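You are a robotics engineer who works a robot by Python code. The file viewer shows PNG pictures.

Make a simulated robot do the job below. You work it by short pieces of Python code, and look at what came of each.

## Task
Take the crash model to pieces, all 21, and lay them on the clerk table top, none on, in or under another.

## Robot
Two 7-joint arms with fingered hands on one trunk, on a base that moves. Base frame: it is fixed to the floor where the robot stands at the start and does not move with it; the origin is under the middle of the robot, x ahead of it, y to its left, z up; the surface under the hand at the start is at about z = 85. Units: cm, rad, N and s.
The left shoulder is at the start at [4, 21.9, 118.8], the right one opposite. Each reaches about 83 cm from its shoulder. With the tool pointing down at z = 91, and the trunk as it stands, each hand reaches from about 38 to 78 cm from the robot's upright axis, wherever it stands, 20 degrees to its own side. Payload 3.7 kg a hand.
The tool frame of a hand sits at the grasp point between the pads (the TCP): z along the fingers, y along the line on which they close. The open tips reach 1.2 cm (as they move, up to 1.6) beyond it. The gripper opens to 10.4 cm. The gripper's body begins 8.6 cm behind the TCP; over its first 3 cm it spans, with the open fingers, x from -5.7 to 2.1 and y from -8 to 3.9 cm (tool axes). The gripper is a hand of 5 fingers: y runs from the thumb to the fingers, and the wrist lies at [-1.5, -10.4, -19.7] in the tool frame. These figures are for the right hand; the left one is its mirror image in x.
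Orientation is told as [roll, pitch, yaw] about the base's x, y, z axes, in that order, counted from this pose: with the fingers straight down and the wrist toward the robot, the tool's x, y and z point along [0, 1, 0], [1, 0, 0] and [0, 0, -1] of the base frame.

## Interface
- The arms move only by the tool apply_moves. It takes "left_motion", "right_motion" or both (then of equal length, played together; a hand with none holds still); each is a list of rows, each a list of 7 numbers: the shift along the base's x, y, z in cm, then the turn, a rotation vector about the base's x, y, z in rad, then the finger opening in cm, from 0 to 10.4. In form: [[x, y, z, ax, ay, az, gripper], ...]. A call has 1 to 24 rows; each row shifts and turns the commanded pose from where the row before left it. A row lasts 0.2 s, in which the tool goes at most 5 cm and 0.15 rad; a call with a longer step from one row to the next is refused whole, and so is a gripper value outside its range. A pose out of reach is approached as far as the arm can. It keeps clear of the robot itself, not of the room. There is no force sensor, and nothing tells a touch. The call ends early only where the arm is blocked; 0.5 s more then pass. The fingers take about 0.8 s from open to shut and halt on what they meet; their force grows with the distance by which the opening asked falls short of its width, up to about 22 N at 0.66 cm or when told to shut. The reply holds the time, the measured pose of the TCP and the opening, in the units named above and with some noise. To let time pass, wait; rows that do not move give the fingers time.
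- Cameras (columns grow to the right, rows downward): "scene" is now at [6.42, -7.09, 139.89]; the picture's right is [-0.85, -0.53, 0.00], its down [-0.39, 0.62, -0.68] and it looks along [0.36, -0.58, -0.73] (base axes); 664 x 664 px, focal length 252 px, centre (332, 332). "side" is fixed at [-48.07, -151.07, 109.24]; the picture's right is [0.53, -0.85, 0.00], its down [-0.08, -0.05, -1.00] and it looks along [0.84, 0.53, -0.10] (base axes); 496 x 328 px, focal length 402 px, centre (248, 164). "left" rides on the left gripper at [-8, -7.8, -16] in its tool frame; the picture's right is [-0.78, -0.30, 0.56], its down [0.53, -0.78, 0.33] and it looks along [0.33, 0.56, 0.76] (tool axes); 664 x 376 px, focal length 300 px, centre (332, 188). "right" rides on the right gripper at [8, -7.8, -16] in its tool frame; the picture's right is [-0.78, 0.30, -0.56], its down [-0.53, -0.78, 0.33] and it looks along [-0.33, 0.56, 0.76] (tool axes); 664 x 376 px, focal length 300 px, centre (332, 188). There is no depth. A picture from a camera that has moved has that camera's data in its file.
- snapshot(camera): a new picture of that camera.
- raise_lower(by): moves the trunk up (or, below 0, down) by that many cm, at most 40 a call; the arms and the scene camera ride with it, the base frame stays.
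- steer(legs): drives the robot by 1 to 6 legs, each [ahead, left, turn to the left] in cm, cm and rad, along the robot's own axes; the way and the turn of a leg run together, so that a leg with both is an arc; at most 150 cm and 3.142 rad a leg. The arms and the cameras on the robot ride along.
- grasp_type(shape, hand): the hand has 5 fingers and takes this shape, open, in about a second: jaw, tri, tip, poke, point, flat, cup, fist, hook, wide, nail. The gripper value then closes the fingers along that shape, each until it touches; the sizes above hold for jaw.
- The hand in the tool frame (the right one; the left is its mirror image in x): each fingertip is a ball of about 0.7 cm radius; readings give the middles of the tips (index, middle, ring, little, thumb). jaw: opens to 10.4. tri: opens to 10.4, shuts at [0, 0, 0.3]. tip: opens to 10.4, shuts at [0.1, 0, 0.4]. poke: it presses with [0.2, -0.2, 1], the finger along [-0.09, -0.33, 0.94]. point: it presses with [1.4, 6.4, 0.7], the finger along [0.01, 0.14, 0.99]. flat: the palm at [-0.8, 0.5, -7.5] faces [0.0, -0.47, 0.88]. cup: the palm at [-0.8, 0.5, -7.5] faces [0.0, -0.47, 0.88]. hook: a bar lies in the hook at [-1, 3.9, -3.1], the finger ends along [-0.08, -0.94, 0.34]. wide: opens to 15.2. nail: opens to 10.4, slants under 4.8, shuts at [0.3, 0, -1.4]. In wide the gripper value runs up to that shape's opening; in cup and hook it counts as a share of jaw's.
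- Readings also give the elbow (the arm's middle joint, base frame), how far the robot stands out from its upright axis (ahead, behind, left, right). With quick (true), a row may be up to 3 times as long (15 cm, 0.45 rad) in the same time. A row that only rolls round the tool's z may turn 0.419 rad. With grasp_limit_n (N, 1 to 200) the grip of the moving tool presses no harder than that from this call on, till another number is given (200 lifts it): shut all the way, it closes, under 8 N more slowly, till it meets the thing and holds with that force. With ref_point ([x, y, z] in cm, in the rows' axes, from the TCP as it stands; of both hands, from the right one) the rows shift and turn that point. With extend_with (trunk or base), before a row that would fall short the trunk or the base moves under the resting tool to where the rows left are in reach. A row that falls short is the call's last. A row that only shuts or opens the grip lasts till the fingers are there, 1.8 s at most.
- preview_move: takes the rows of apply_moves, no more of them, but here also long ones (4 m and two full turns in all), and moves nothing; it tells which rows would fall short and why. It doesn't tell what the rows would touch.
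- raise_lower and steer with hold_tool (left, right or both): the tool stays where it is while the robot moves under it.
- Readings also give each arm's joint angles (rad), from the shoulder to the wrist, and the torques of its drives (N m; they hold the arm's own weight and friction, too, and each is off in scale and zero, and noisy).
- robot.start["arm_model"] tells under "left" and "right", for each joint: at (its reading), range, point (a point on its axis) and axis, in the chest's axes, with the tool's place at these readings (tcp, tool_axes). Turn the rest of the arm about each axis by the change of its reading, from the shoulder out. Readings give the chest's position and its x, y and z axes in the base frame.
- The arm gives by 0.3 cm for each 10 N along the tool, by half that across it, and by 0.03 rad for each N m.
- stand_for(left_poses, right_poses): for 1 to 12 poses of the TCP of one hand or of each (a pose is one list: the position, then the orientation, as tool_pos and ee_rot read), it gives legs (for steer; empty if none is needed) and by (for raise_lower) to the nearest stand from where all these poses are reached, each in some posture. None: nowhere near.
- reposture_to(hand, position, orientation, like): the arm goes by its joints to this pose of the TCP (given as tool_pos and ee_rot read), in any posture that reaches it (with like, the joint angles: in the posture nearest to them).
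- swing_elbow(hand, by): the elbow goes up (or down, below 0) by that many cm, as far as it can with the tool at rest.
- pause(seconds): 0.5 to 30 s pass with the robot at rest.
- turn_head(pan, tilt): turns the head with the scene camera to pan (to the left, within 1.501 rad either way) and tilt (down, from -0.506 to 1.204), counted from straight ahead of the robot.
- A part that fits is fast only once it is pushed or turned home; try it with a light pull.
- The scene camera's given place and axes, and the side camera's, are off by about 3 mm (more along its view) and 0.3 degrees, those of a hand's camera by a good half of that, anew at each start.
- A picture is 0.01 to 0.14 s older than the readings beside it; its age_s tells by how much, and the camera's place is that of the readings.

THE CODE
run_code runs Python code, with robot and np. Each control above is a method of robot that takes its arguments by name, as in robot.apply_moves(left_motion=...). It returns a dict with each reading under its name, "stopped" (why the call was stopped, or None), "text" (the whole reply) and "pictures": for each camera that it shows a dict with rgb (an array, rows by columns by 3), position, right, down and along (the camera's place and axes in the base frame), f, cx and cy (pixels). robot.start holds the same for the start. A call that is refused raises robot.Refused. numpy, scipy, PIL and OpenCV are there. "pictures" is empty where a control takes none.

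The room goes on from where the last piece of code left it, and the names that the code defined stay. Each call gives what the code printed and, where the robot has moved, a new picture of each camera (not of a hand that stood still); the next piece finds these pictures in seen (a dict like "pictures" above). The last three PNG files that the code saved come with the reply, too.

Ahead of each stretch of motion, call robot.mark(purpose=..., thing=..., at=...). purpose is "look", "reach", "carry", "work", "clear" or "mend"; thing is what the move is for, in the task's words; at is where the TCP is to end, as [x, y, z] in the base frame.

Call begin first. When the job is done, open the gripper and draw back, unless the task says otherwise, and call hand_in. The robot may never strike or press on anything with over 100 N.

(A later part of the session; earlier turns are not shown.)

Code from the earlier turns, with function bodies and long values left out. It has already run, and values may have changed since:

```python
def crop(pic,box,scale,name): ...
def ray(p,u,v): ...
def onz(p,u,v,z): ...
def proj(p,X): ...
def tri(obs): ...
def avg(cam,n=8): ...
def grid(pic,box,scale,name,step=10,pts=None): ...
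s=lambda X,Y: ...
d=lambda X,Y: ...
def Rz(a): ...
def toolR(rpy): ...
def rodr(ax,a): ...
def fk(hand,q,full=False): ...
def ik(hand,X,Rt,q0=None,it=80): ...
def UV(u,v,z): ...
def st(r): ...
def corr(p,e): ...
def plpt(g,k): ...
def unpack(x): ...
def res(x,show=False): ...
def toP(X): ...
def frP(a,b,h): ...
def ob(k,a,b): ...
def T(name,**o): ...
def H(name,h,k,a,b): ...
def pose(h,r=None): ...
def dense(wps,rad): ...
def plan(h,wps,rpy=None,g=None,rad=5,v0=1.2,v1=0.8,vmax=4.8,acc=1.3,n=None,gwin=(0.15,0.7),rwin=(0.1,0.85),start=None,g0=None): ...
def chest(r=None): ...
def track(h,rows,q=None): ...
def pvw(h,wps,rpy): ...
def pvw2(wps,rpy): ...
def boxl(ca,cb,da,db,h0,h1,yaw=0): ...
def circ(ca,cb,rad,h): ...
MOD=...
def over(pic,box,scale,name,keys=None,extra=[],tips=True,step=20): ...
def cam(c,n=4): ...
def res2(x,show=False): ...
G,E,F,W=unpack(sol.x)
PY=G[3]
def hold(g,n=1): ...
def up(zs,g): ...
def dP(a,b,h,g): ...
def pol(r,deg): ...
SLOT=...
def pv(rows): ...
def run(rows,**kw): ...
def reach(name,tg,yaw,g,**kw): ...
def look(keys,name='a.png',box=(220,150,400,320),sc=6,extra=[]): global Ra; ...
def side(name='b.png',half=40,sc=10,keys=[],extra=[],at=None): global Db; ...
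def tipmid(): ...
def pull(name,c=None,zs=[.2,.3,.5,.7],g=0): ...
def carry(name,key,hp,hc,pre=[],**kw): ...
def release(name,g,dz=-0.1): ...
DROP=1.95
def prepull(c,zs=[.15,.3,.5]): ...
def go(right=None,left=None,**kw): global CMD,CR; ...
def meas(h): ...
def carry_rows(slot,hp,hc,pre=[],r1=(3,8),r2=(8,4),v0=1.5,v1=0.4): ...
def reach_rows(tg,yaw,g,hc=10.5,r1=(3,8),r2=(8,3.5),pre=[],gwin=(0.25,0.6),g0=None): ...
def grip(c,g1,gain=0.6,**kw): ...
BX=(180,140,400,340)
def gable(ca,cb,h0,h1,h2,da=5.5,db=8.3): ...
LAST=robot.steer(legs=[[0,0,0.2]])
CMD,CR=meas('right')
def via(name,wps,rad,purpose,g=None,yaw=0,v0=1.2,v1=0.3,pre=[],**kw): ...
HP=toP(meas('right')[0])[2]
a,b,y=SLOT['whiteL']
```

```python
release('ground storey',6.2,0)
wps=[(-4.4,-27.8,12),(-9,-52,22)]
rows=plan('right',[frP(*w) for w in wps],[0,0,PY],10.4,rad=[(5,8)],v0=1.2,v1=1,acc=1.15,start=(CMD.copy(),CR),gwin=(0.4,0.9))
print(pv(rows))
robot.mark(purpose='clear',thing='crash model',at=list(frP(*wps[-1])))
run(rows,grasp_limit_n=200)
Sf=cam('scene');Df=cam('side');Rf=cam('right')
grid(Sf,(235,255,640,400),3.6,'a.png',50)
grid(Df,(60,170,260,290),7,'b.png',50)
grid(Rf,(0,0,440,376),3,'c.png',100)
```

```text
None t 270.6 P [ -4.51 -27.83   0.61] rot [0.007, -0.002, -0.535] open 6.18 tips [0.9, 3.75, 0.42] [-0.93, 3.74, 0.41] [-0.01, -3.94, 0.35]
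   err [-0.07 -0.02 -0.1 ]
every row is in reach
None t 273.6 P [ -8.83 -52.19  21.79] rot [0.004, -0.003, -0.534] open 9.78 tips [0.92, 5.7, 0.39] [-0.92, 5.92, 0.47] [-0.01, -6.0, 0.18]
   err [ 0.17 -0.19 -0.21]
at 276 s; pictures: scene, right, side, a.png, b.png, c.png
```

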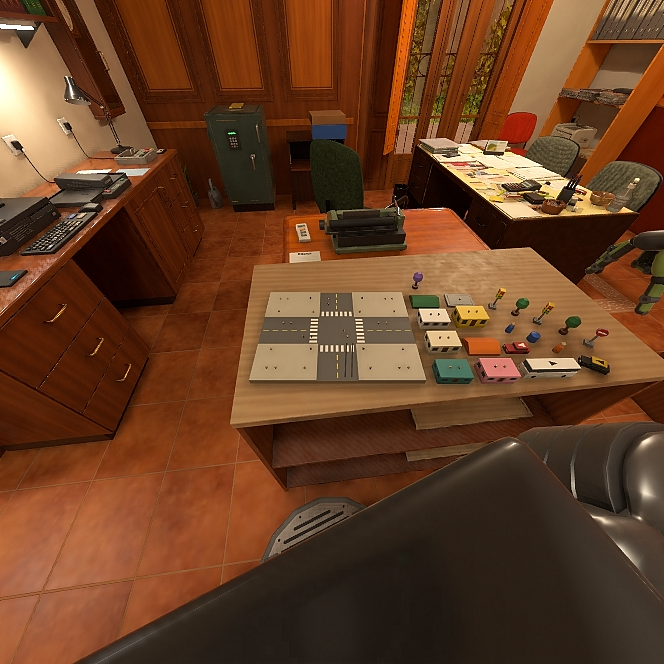

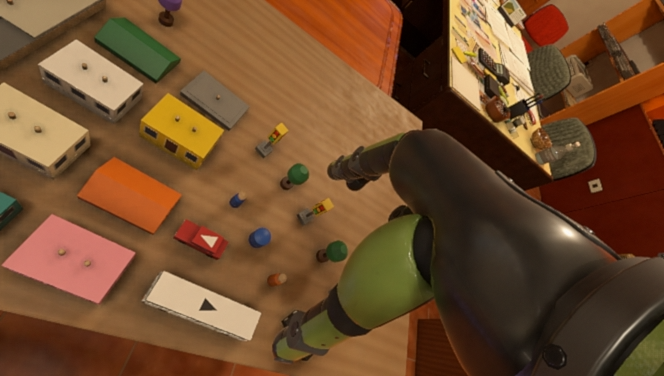

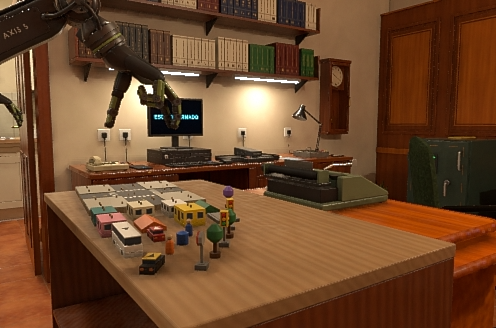

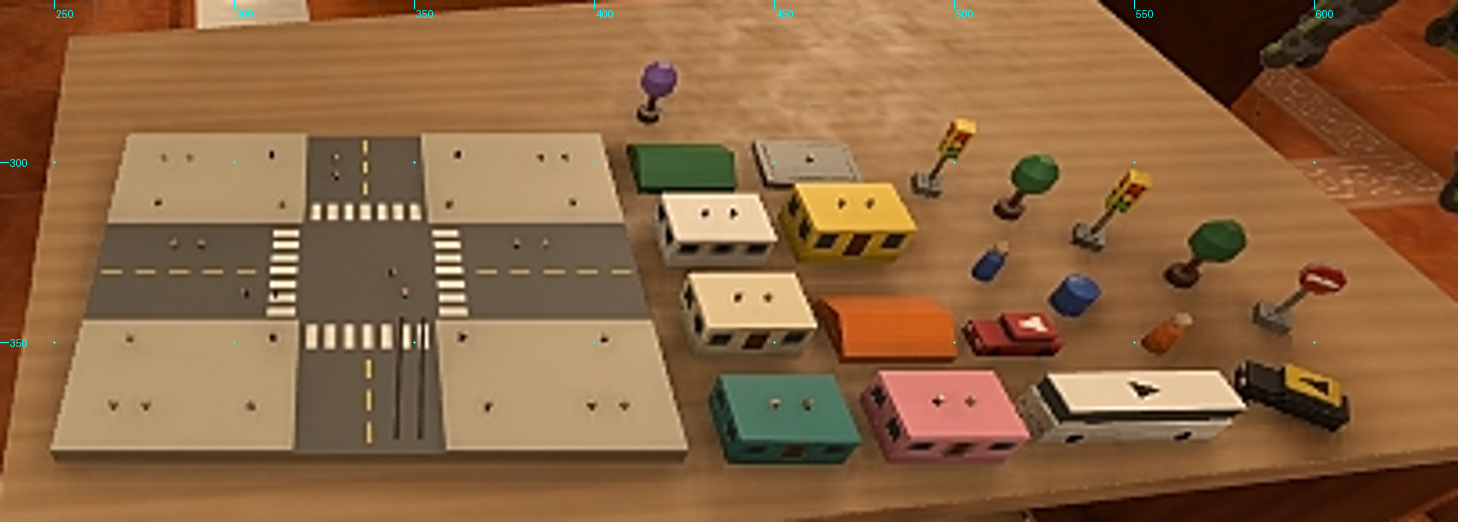

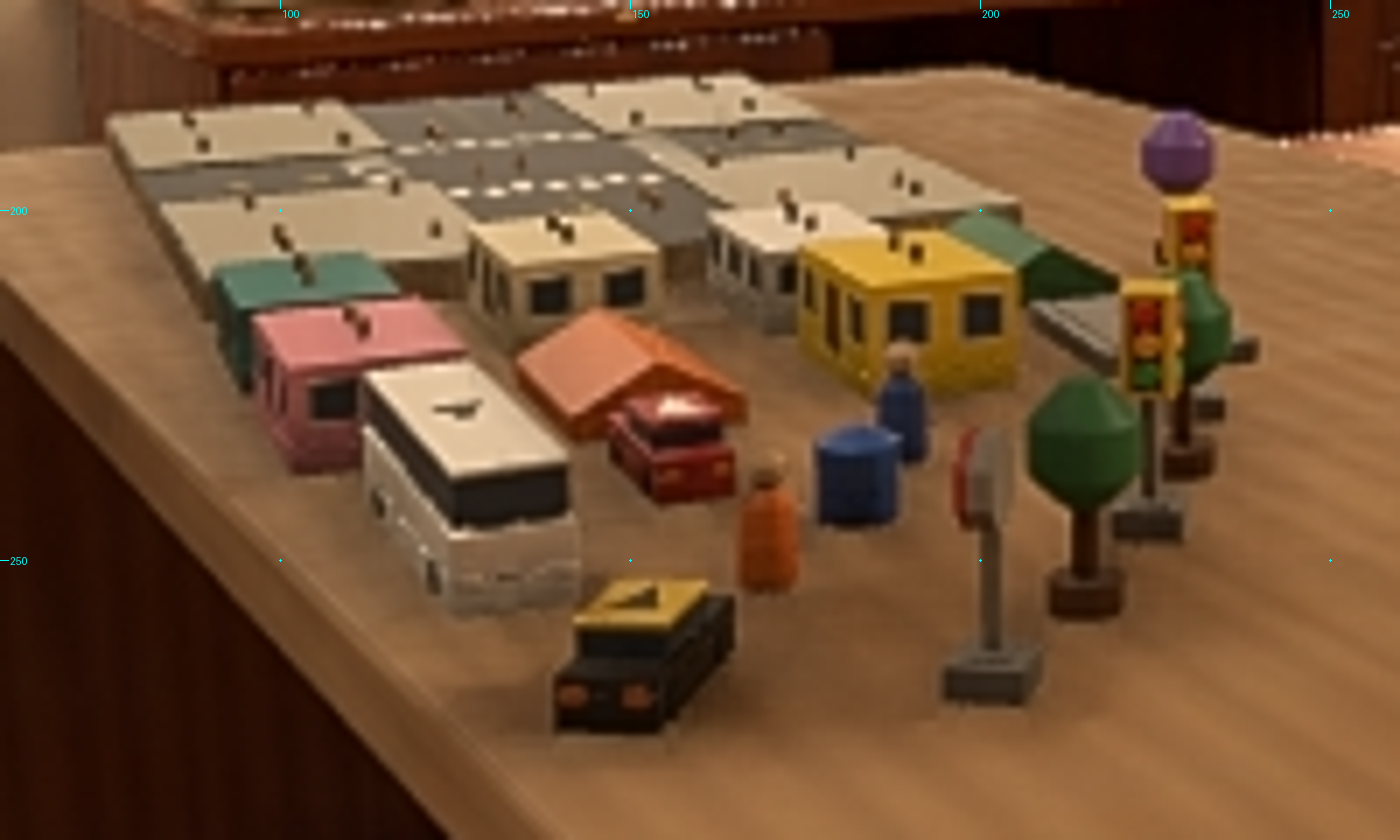

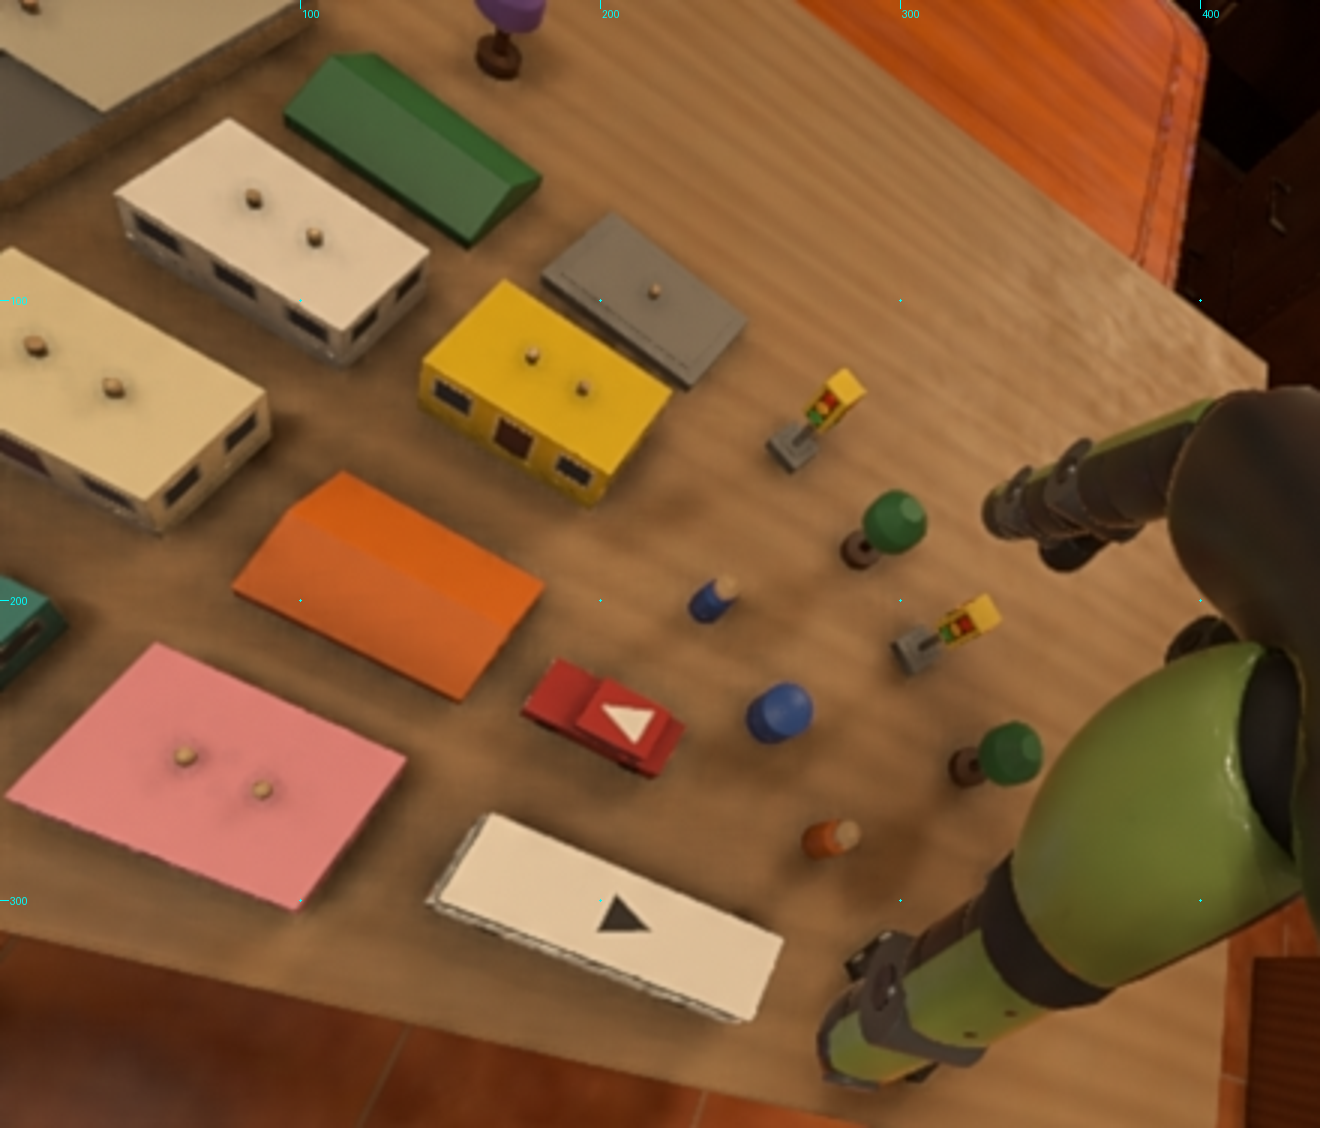

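```python
Lf=cam('left',8)
ex=boxl(0,0,2*G[5],2*G[7],-1.95,-1.95)
over(Lf,(520,0,664,70),9,'a.png',['plate'],extra=[],tips=False,step=50)
grid(Rf,(0,0,130,85),10,'b.png',100)
over(Sf,(240,280,440,400),7,'c.png',['plate'],tips=False,step=50)
print(np.abs(cam('side',4)['rgb'].astype(int)-Df['rgb'])[175:285,60:260].mean())
```

```text
0.4306212121212121
at 281 s; pictures: a.png, b.png, c.png
```

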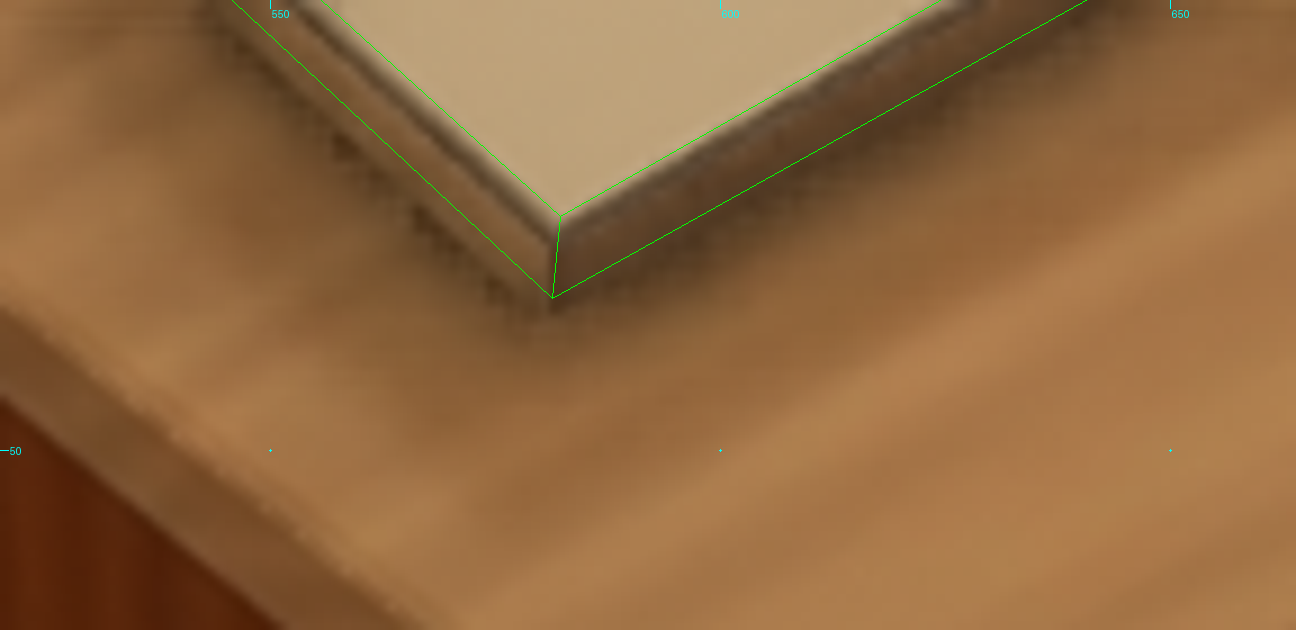

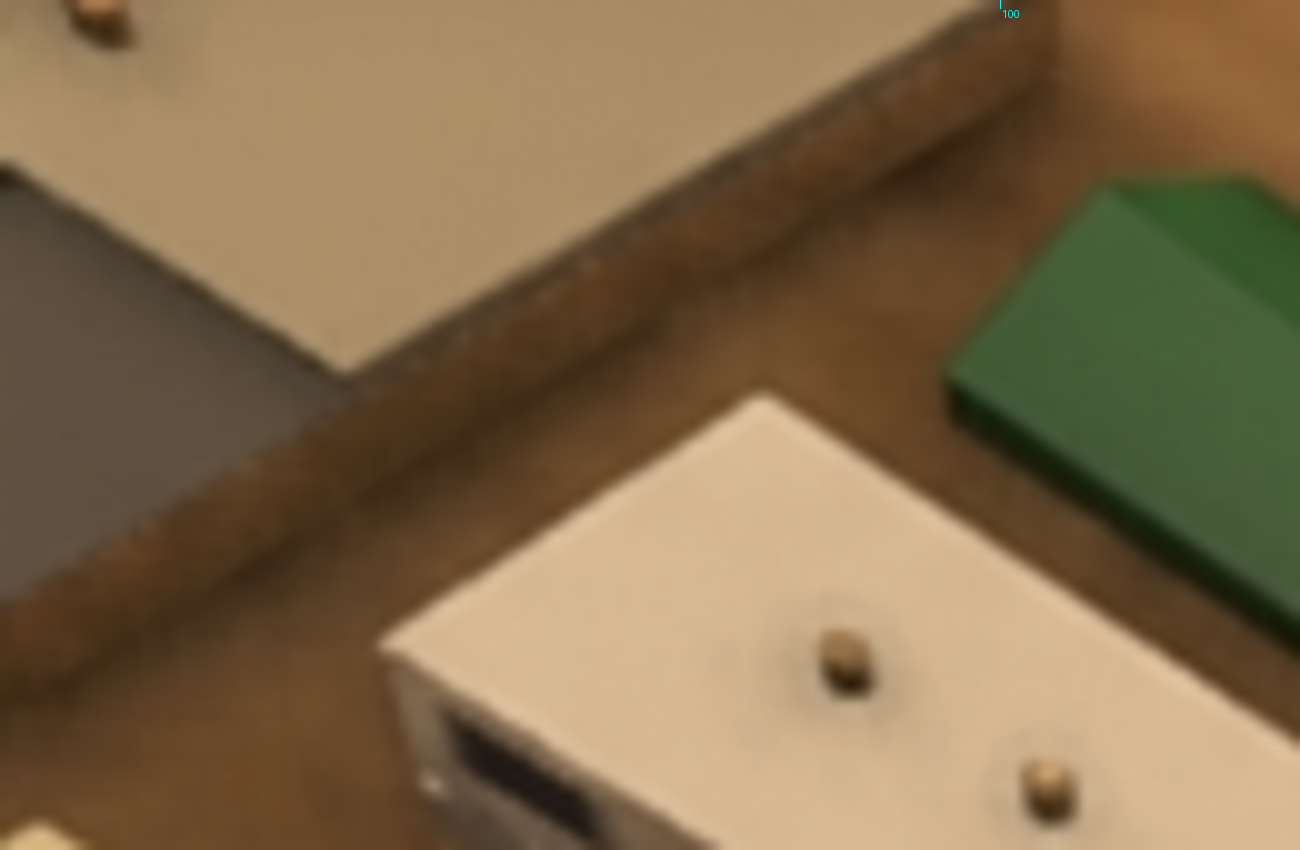

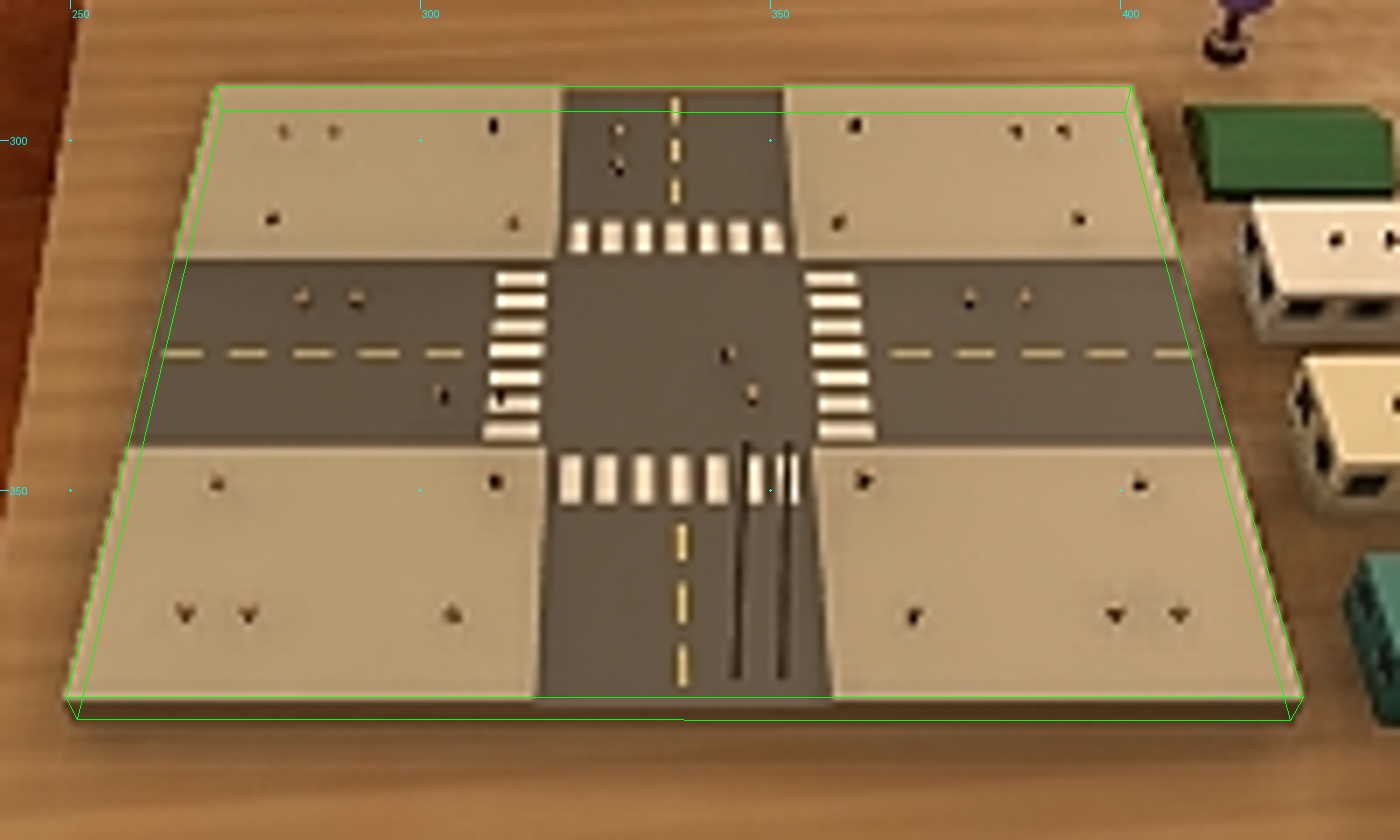

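Request:
hand_in()

```text
Handed in.
```

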